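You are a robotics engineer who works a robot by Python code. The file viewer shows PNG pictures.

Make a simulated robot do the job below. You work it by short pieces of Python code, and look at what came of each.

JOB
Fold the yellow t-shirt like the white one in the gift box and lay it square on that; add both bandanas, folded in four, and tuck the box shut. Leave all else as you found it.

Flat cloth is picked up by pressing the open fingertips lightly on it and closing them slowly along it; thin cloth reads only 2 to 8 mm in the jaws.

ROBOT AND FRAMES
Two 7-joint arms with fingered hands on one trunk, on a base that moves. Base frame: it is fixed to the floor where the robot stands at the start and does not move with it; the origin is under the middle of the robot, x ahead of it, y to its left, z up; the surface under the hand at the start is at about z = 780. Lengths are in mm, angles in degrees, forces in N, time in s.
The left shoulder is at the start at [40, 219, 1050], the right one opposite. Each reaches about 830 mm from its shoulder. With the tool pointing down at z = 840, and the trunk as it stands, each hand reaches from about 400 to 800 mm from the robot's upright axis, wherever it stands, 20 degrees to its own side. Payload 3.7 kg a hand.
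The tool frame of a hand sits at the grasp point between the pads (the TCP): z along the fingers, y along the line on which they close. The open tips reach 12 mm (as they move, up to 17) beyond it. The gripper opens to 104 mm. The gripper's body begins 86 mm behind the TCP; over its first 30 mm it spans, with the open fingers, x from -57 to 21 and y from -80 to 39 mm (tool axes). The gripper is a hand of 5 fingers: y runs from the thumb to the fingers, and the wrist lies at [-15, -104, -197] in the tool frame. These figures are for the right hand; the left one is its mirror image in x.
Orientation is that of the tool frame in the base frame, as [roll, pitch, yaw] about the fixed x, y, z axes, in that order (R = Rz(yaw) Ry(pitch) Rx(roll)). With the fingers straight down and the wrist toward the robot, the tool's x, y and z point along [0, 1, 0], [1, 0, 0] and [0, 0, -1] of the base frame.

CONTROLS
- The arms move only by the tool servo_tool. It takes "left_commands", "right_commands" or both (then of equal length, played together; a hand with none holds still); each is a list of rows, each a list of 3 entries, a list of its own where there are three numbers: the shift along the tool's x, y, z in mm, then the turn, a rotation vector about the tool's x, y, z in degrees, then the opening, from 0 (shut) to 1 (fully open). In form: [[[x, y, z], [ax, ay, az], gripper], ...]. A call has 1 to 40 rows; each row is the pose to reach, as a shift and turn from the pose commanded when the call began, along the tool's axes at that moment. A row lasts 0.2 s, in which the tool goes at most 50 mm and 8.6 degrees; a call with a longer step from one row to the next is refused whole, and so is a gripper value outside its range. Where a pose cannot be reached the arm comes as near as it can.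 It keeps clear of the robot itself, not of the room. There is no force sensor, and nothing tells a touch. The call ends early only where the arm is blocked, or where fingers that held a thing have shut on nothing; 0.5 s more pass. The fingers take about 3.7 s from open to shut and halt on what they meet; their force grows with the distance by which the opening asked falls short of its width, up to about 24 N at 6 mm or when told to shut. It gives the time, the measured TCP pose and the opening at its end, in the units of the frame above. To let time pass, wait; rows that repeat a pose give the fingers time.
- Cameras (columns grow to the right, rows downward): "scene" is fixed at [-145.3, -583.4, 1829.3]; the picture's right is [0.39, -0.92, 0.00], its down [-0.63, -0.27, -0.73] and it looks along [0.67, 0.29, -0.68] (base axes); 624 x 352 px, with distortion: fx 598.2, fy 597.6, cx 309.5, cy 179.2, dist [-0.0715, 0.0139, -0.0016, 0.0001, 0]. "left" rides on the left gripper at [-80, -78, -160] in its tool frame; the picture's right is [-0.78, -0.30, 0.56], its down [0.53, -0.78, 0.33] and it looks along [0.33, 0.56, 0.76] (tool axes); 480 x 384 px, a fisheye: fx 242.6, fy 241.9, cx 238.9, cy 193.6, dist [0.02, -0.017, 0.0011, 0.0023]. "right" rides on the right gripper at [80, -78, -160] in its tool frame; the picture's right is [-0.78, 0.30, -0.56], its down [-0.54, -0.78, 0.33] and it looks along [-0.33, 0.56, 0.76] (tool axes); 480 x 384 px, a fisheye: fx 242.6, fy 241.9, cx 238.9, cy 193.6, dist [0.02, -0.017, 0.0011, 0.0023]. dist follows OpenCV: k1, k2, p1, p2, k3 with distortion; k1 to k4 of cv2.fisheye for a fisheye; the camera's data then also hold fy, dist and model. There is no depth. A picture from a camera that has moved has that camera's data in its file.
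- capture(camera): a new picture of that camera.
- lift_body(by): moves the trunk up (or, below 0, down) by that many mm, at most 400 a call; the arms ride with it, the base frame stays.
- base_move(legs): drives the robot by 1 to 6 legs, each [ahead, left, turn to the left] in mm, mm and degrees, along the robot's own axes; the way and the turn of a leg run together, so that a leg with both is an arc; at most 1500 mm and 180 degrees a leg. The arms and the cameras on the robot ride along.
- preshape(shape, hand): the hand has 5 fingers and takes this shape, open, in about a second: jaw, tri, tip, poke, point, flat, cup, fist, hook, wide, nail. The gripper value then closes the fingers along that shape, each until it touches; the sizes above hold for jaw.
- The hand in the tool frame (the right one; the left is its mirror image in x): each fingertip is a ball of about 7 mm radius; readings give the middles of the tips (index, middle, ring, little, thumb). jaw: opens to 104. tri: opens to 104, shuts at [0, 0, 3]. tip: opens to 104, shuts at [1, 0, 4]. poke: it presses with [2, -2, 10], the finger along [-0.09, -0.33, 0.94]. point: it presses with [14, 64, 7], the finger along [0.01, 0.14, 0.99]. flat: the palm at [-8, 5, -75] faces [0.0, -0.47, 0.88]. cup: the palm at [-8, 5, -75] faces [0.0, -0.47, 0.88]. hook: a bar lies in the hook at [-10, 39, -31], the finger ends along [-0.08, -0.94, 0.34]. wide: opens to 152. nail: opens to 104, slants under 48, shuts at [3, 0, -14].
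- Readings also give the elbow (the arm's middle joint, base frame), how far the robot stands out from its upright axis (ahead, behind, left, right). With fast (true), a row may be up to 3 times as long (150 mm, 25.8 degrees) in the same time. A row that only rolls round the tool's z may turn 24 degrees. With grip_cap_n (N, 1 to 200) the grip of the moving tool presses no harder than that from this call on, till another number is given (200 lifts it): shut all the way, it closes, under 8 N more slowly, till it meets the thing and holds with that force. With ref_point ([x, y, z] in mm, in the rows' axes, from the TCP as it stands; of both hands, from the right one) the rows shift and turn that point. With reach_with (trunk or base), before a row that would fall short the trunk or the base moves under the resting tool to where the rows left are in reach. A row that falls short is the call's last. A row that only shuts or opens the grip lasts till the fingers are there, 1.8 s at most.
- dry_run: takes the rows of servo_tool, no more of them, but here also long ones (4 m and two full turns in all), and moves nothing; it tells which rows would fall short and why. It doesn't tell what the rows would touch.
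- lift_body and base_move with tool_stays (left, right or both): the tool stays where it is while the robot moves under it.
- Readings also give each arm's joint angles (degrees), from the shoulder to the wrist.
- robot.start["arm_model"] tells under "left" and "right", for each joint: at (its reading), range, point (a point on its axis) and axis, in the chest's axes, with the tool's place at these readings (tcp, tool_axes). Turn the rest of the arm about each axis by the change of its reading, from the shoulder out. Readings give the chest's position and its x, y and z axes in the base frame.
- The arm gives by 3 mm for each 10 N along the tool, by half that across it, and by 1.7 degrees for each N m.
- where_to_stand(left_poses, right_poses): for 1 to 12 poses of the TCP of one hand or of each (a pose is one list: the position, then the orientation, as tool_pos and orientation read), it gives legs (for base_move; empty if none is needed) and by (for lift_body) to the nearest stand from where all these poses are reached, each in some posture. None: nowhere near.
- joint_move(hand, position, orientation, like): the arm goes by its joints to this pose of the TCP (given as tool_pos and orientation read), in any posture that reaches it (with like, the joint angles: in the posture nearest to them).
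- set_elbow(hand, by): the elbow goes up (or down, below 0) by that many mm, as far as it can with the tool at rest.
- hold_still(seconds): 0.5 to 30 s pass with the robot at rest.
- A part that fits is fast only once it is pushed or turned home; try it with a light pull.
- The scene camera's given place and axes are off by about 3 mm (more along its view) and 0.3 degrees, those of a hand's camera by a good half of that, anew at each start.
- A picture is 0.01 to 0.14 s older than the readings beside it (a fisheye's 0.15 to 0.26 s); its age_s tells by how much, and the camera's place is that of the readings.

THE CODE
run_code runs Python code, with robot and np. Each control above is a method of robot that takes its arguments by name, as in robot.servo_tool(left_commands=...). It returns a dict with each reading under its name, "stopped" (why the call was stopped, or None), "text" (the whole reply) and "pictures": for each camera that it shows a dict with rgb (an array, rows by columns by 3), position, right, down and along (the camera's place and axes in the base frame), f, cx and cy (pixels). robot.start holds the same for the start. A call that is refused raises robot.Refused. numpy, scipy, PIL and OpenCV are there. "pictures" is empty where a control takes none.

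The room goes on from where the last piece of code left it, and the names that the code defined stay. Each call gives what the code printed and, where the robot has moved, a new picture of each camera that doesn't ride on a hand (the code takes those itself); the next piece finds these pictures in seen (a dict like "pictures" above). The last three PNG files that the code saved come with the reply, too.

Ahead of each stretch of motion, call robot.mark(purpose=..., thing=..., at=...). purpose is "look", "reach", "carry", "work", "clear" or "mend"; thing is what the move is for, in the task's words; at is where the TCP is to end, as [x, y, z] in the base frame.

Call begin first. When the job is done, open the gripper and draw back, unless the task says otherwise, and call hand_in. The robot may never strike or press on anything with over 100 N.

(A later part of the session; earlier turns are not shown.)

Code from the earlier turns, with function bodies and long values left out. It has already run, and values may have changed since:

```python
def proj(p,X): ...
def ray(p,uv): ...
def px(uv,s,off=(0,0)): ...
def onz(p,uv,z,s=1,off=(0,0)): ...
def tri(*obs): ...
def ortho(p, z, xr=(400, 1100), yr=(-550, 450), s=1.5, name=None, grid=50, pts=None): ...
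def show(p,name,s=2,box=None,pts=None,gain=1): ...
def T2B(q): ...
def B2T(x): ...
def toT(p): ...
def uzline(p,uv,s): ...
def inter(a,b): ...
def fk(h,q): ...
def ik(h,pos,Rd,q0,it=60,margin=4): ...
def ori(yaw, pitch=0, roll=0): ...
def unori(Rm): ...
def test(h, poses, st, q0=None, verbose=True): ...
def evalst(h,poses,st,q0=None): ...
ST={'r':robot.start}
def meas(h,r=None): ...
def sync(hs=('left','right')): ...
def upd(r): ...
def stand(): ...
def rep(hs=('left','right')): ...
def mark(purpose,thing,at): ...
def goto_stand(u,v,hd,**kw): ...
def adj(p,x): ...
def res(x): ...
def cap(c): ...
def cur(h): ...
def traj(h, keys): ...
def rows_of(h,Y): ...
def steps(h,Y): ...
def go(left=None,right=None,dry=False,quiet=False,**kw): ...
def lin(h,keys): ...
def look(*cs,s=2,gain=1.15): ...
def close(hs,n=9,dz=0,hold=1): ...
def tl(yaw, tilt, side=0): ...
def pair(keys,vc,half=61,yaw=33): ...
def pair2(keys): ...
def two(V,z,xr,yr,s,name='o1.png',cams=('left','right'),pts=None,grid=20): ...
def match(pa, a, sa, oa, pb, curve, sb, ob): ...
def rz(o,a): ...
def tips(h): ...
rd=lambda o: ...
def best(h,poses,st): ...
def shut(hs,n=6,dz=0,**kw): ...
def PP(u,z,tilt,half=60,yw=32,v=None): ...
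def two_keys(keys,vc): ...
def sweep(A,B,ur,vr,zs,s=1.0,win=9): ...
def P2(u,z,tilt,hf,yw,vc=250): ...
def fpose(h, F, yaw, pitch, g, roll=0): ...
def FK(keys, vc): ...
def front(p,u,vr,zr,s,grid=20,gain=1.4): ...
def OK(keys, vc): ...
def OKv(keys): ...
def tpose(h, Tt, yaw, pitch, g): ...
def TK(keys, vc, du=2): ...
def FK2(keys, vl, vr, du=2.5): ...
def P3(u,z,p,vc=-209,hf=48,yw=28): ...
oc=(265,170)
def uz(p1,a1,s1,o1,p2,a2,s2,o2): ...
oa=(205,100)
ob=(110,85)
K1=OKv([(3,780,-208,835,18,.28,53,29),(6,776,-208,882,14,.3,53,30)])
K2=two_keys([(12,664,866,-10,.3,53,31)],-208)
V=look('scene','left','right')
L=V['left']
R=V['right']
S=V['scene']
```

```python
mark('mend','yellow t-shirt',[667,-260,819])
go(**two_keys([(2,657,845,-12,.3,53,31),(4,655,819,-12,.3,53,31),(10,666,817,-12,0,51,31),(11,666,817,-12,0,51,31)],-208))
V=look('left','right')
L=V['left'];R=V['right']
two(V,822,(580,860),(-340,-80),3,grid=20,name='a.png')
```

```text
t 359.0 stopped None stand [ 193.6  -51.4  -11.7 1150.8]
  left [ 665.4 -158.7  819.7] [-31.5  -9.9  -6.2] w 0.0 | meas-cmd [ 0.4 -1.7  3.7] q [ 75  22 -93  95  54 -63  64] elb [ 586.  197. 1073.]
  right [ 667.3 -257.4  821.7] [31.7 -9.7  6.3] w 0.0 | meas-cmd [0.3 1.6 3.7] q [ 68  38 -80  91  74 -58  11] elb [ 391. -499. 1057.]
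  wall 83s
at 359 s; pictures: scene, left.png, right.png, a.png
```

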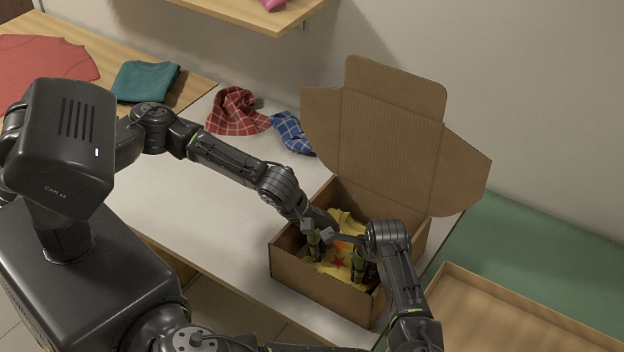

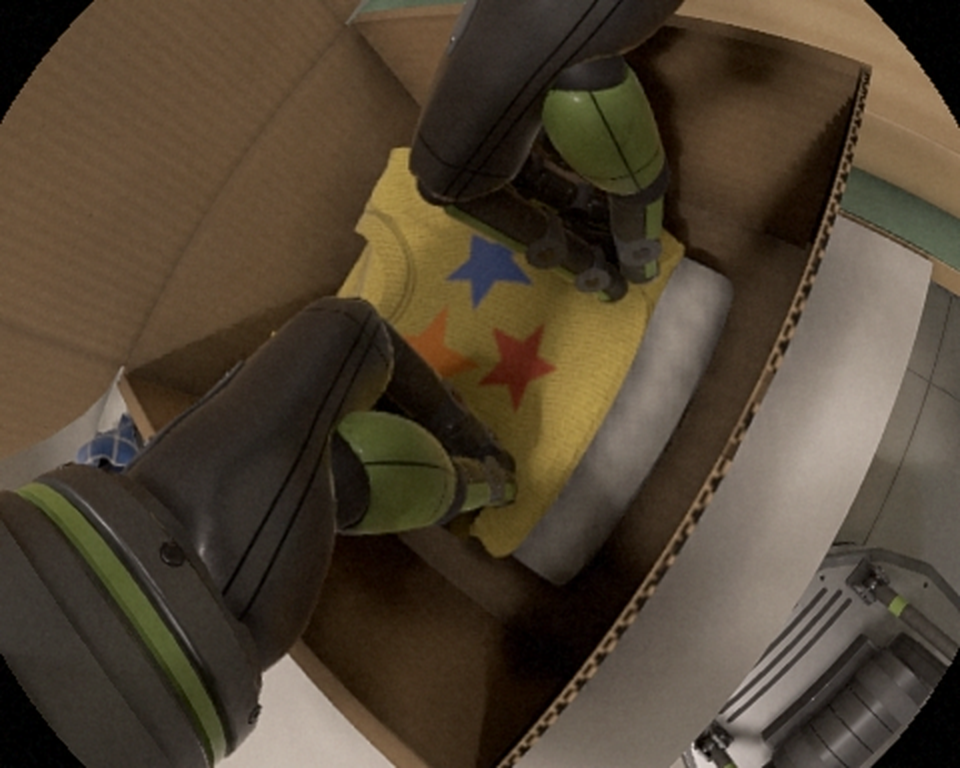

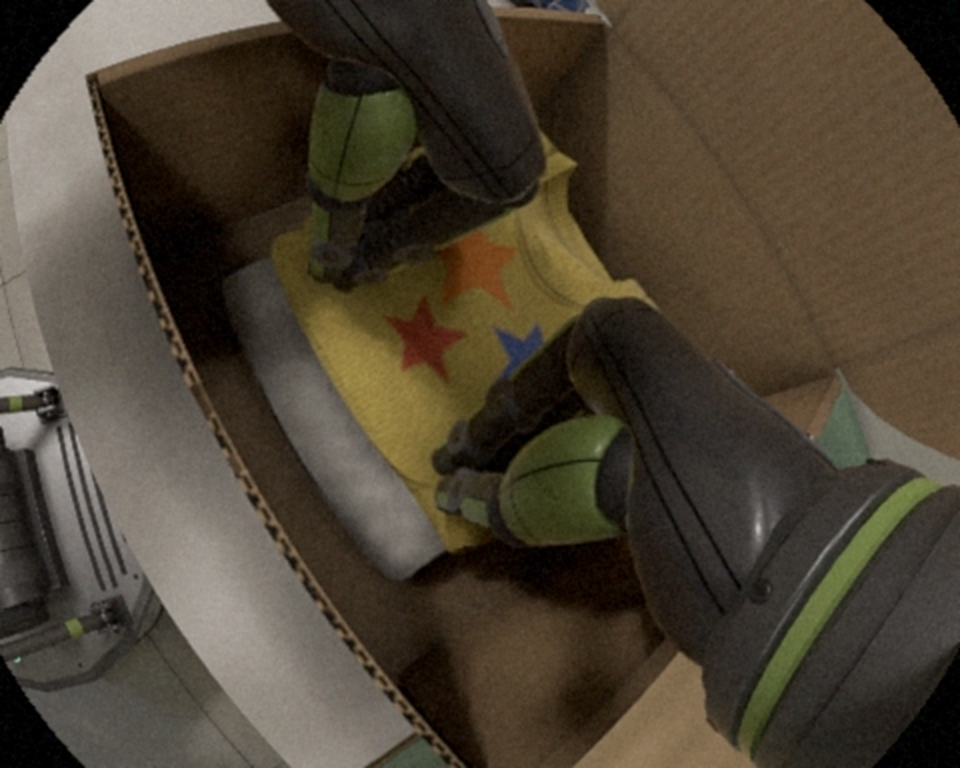

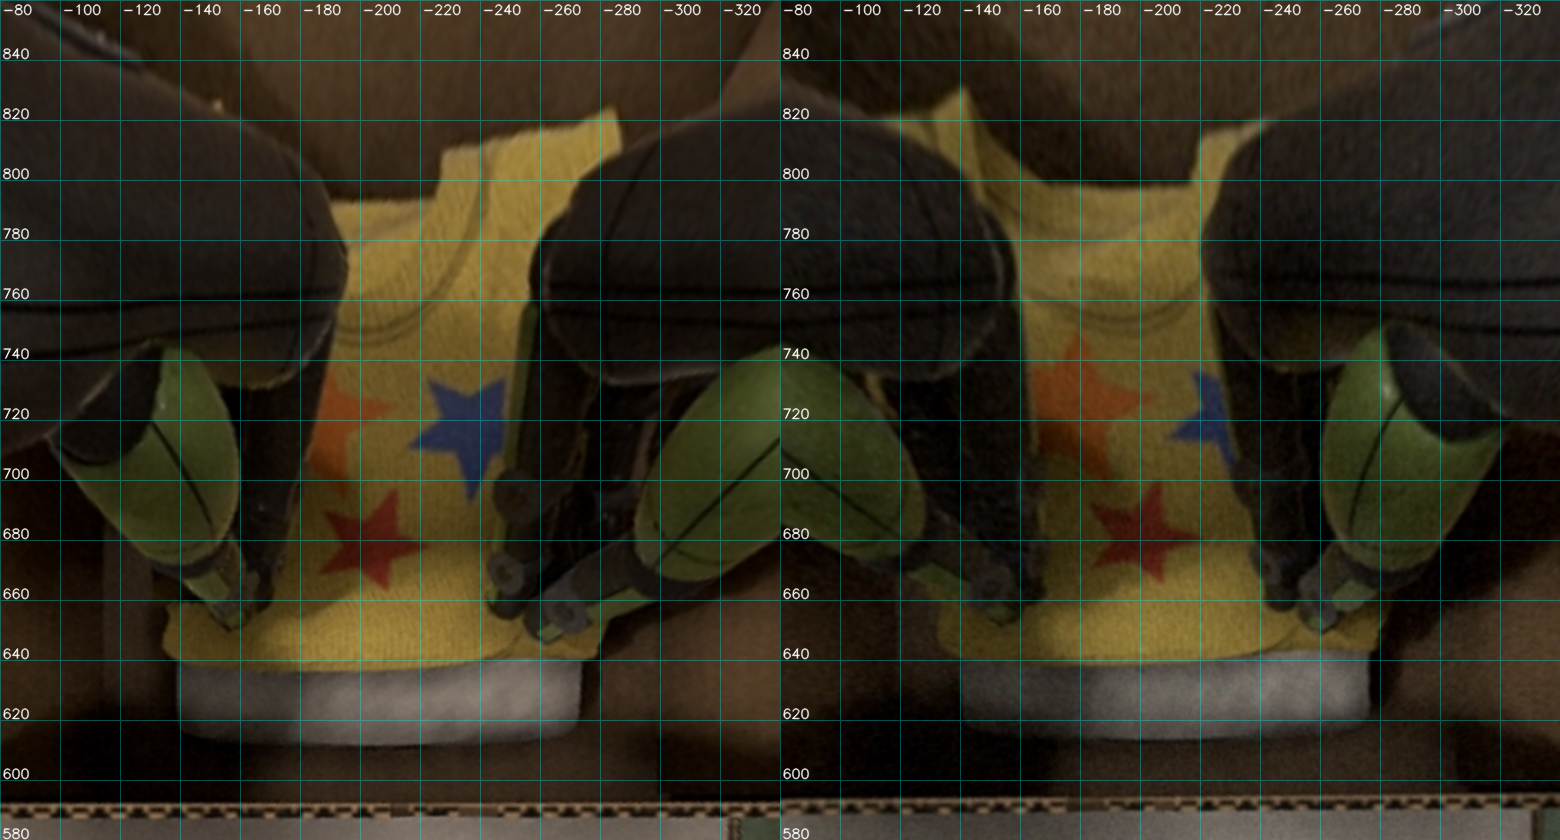

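```python
mark('clear','yellow t-shirt',[690,-280,935])
go(**two_keys([(2,667,842,-12,.12,52,31),(7,690,935,0,.3,70,31)],-208))
V=look('scene','left','right')
L=V['left'];R=V['right'];S=V['scene']
two(V,820,(580,860),(-340,-80),3,grid=20,name='a.png');print(L['position'],R['position'])
show(S,'c.png',11,(265,170,405,320),gain=1.4)
```

```text
t 361.7 stopped None stand [ 193.7  -51.4  -11.7 1149.6]
  left [ 689.1 -137.9  933.5] [-31.1   0.2   0.1] w 30.7 | meas-cmd [ 0.1  0.1 -0.5] q [ 87  27 -90 107  54 -72  66] elb [ 590.  223. 1135.]
  right [ 690.9 -278.8  936.4] [31.   0.1 -0.1] w 30.4 | meas-cmd [-0.1 -0.8  0.4] q [ 77  45 -75 100  74 -61  13] elb [ 377. -524. 1102.]
  wall 22s
[ 580.3723084  -166.01549216 1093.2       ] [ 582.37691192 -250.362582   1096.3       ]
at 362 s; pictures: scene, right.png, a.png, c.png
```

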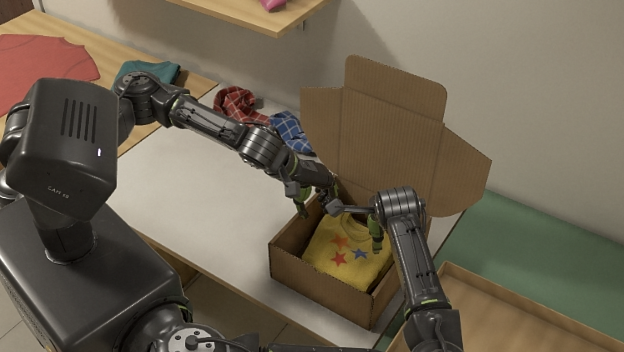

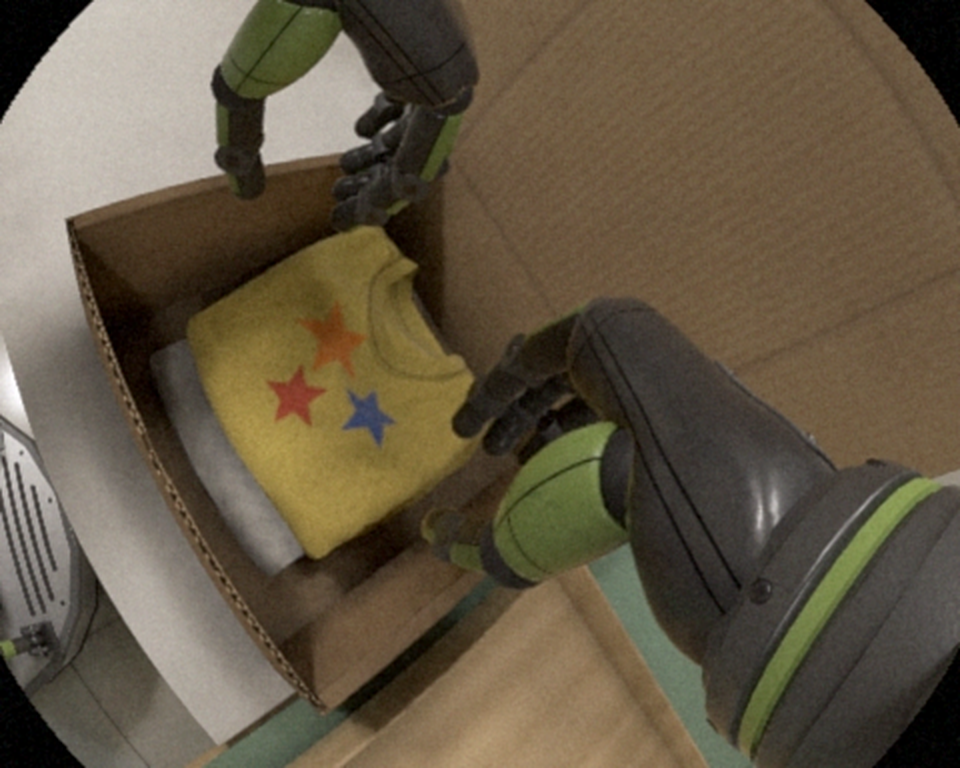

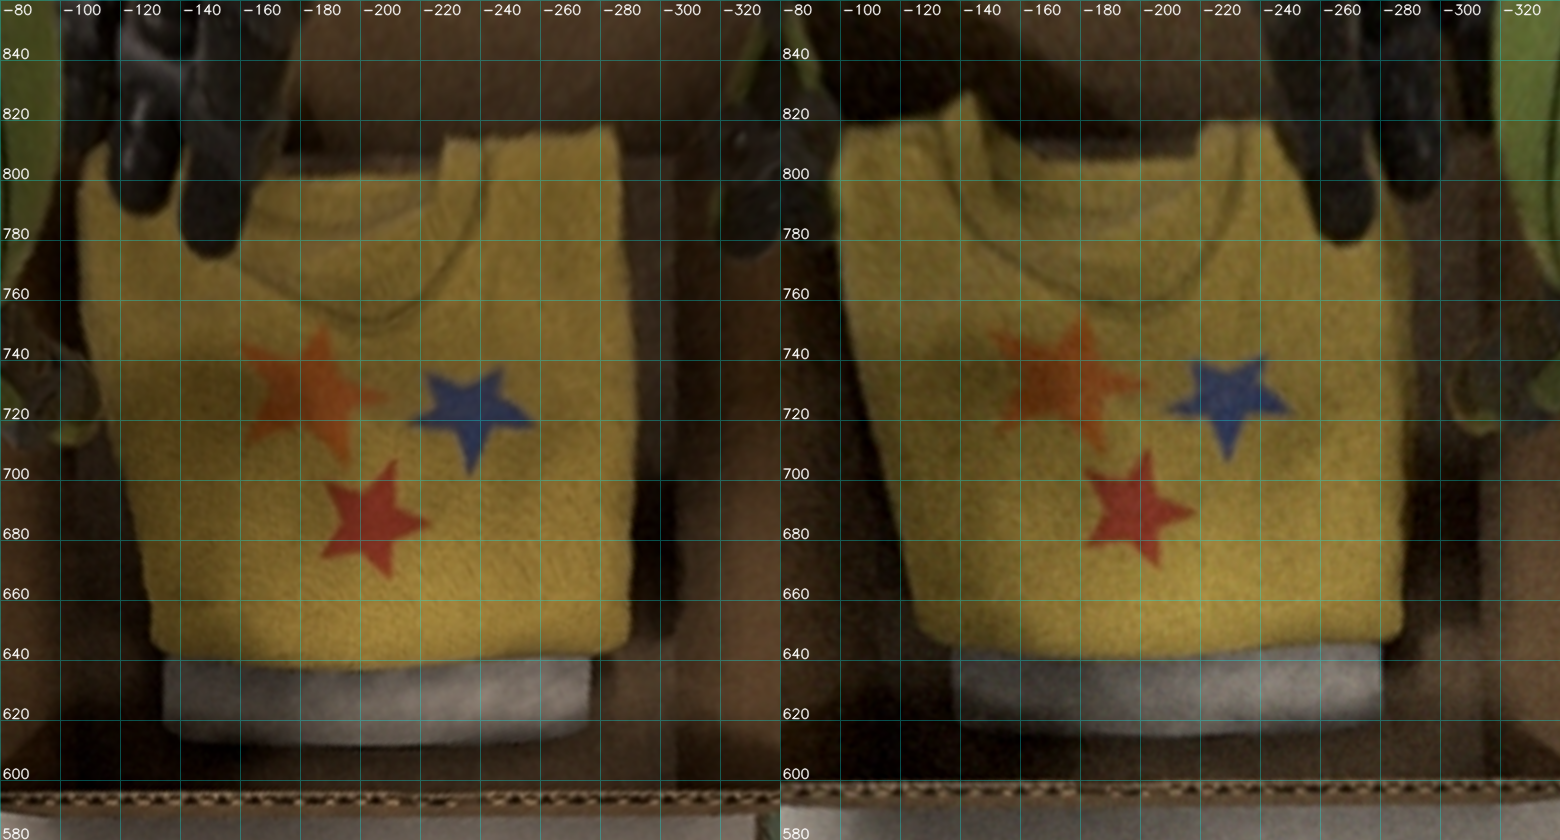

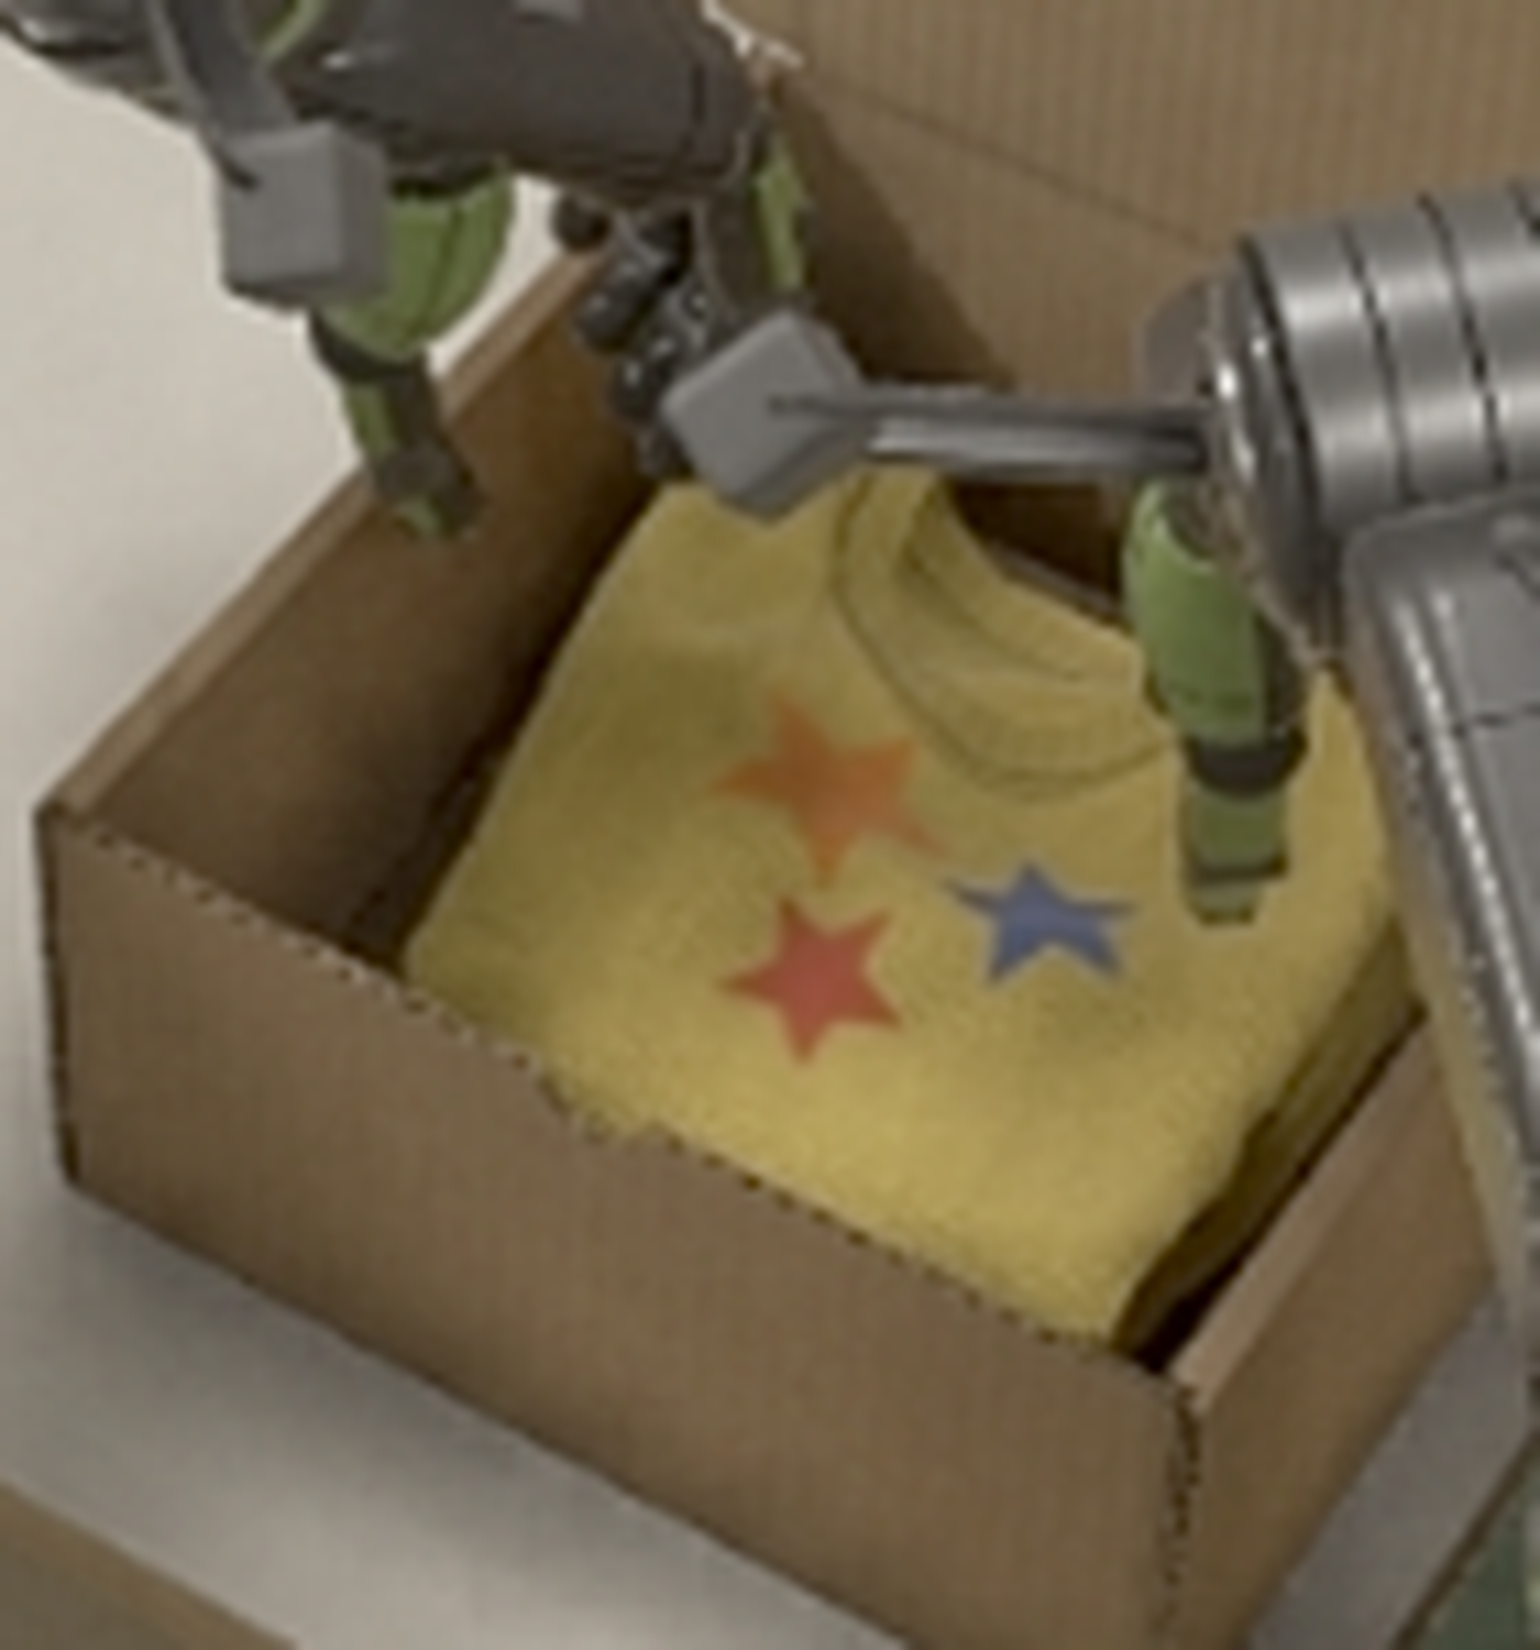

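```python
mark('reach','red bandana',[740,300,935])
r=goto_stand(232,265,0); print(r['stopped']); rep()
V=look('scene','left','right')
L=V['left'];R=V['right'];S=V['scene']
two(V,785,(850,1140),(-20,500),1.8,grid=50,name='a.png');print(L['position'],R['position'])
```

```text
None
t 364.1 stopped None stand [ 236.7  271.     0.  1149.5]
  left [736.  284.2 933. ] [-19.3  -0.    0.1] w 30.7 | meas-cmd [0. 0. 0.] q [ 87  27 -90 107  54 -72  66] elb [ 566.  619. 1135.]
  right [766.4 146.4 935.8] [42.7  0.1  0. ] w 30.4 | meas-cmd [0. 0. 0.] q [ 77  45 -75 100  74 -61  13] elb [ 509. -156. 1102.]
[ 635.96653414  234.21769245 1092.8       ] [ 654.18042817  151.85778677 1095.8       ]
at 364 s; pictures: scene, left.png, right.png, a.png
```

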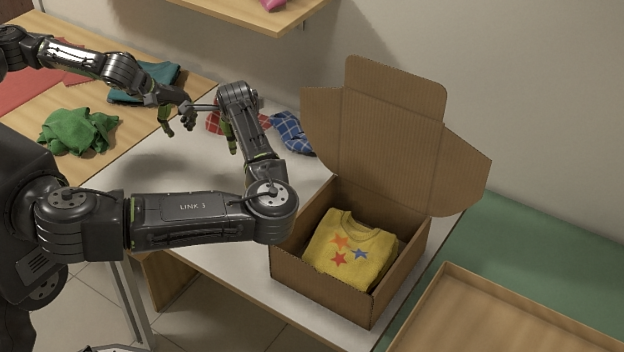

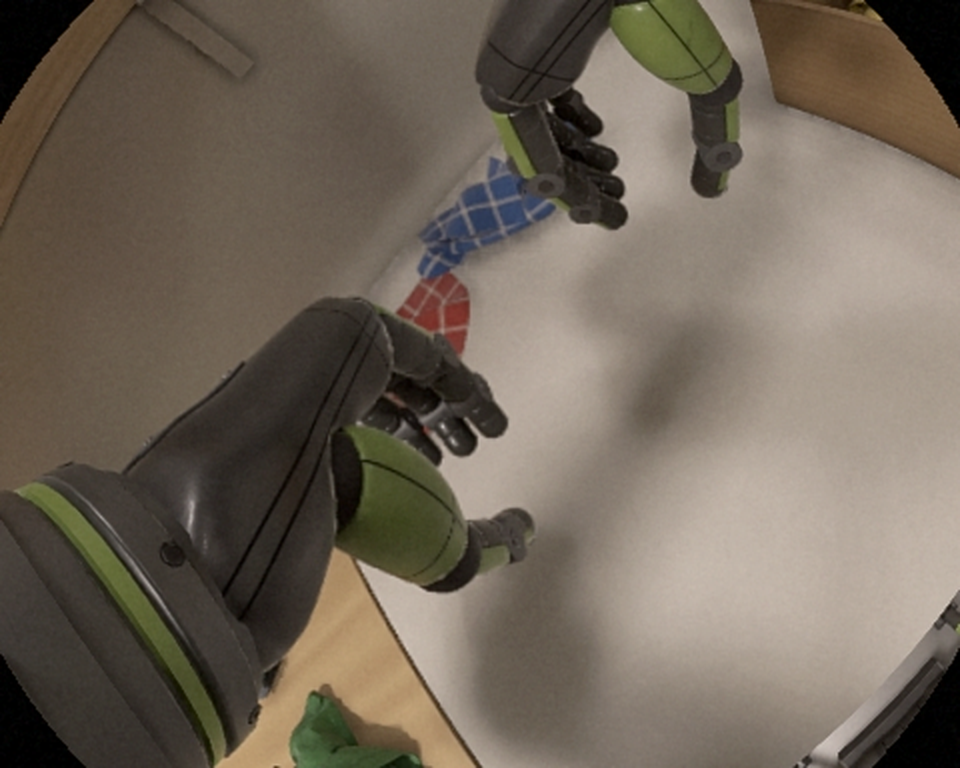

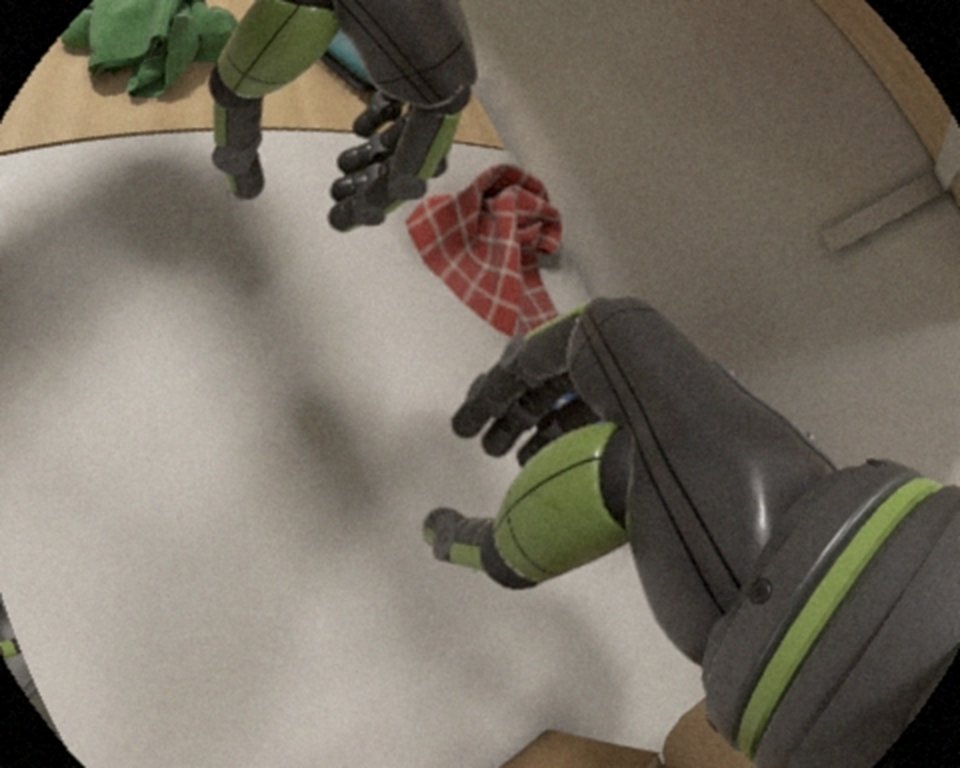

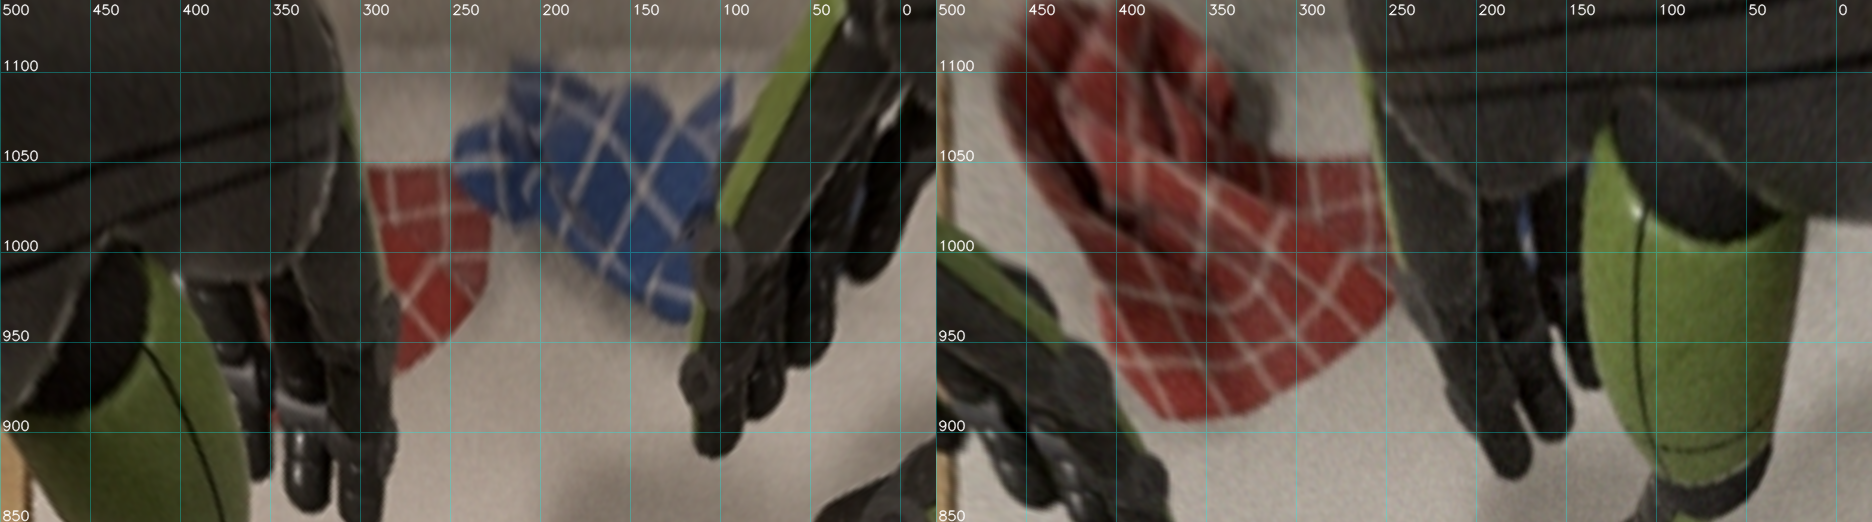

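```python
mark('reach','red bandana',[890,385,860])
go(left=[(8,[885,392,865,-25,0,0,.36])],right=[(8,[815,205,900,35,10,0,.36])])
V=look('scene','left','right')
L=V['left'];R=V['right'];S=V['scene']
two(V,785,(850,1140),(150,500),2.6,grid=50,name='a.png');print(L['position'],R['position'])
```

```text
t 366.7 stopped None stand [ 236.6  271.4    0.  1147.3]
  left [885.6 393.  865.5] [-25.   -0.2  -0.1] w 36.3 | meas-cmd [0.6 1.  0.5] q [ 80  28 -89  68  71 -48  21] elb [ 561.  624. 1100.]
  right [815.2 206.7 899.9] [35.1  9.7  0.1] w 35.6 | meas-cmd [ 0.2  1.7 -0.1] q [ 71  36 -76  94  55 -51  27] elb [ 530. -117. 1065.]
  wall 2s
[ 781.93336109  353.71909592 1025.8       ] [ 684.25265131  211.84246311 1044.9       ]
at 367 s; pictures: scene, left.png, right.png, a.png
```

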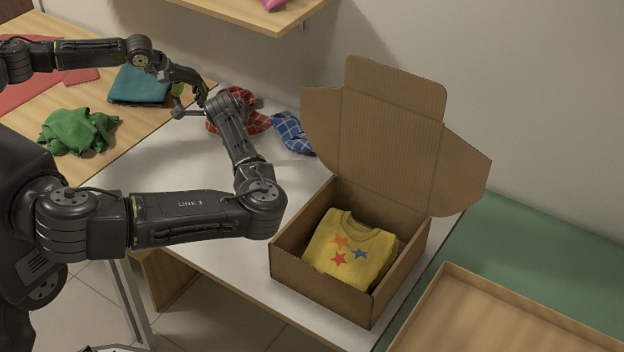

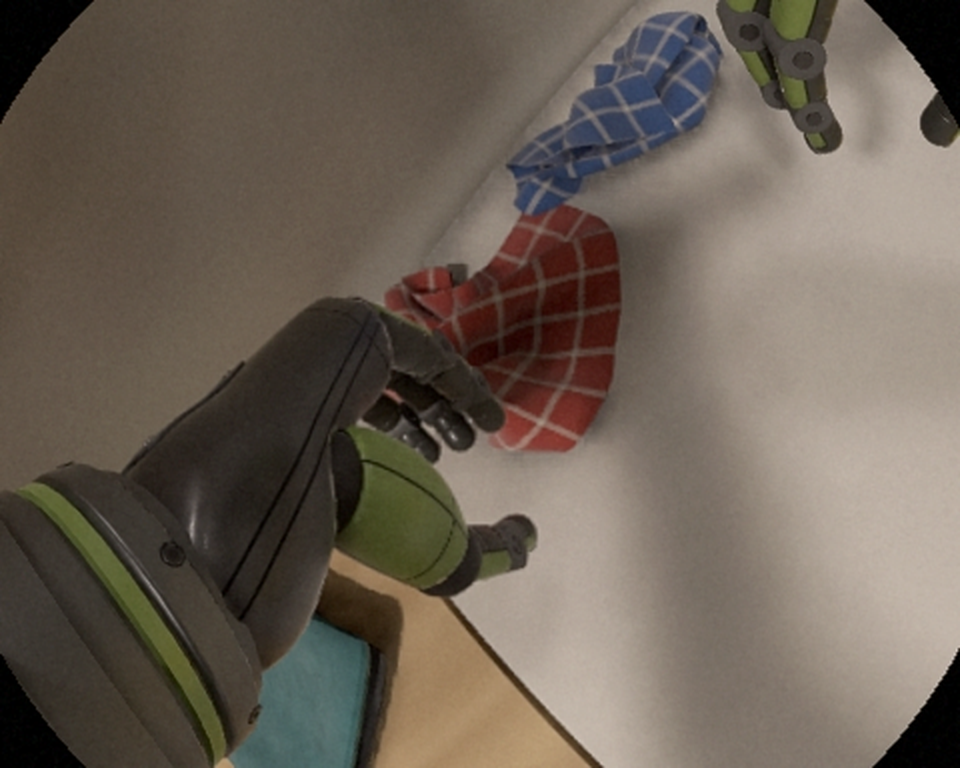

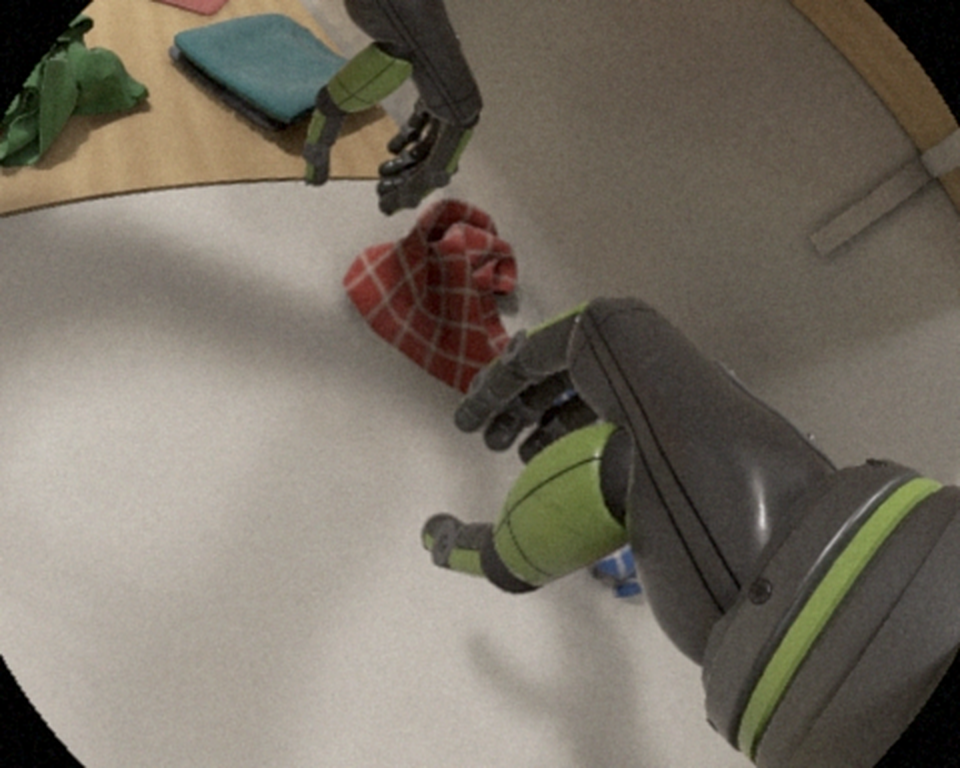

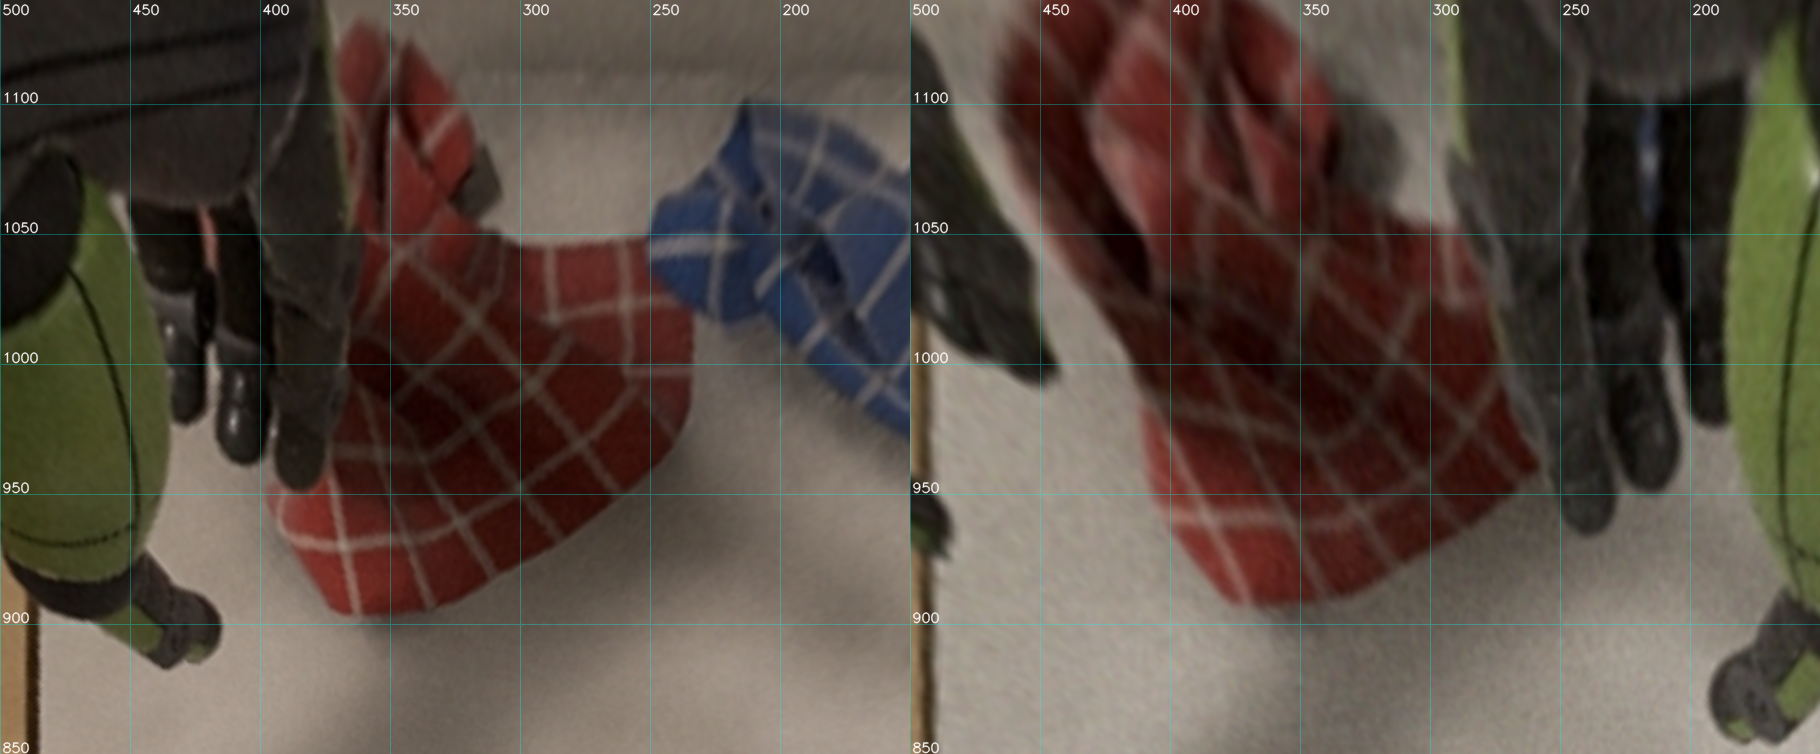

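```python
show(L,'a.png',7,(180,0,375,235),gain=1.6)
show(R,'b.png',11,(160,90,275,205),gain=1.6)
try:
    p0=robot.start['pictures']['scene']; show(p0,'c.png',12,(195,75,325,165),gain=1.3)
except Exception as e: print(e)
```

```text
at 367 s; pictures: a.png, b.png, c.png
```

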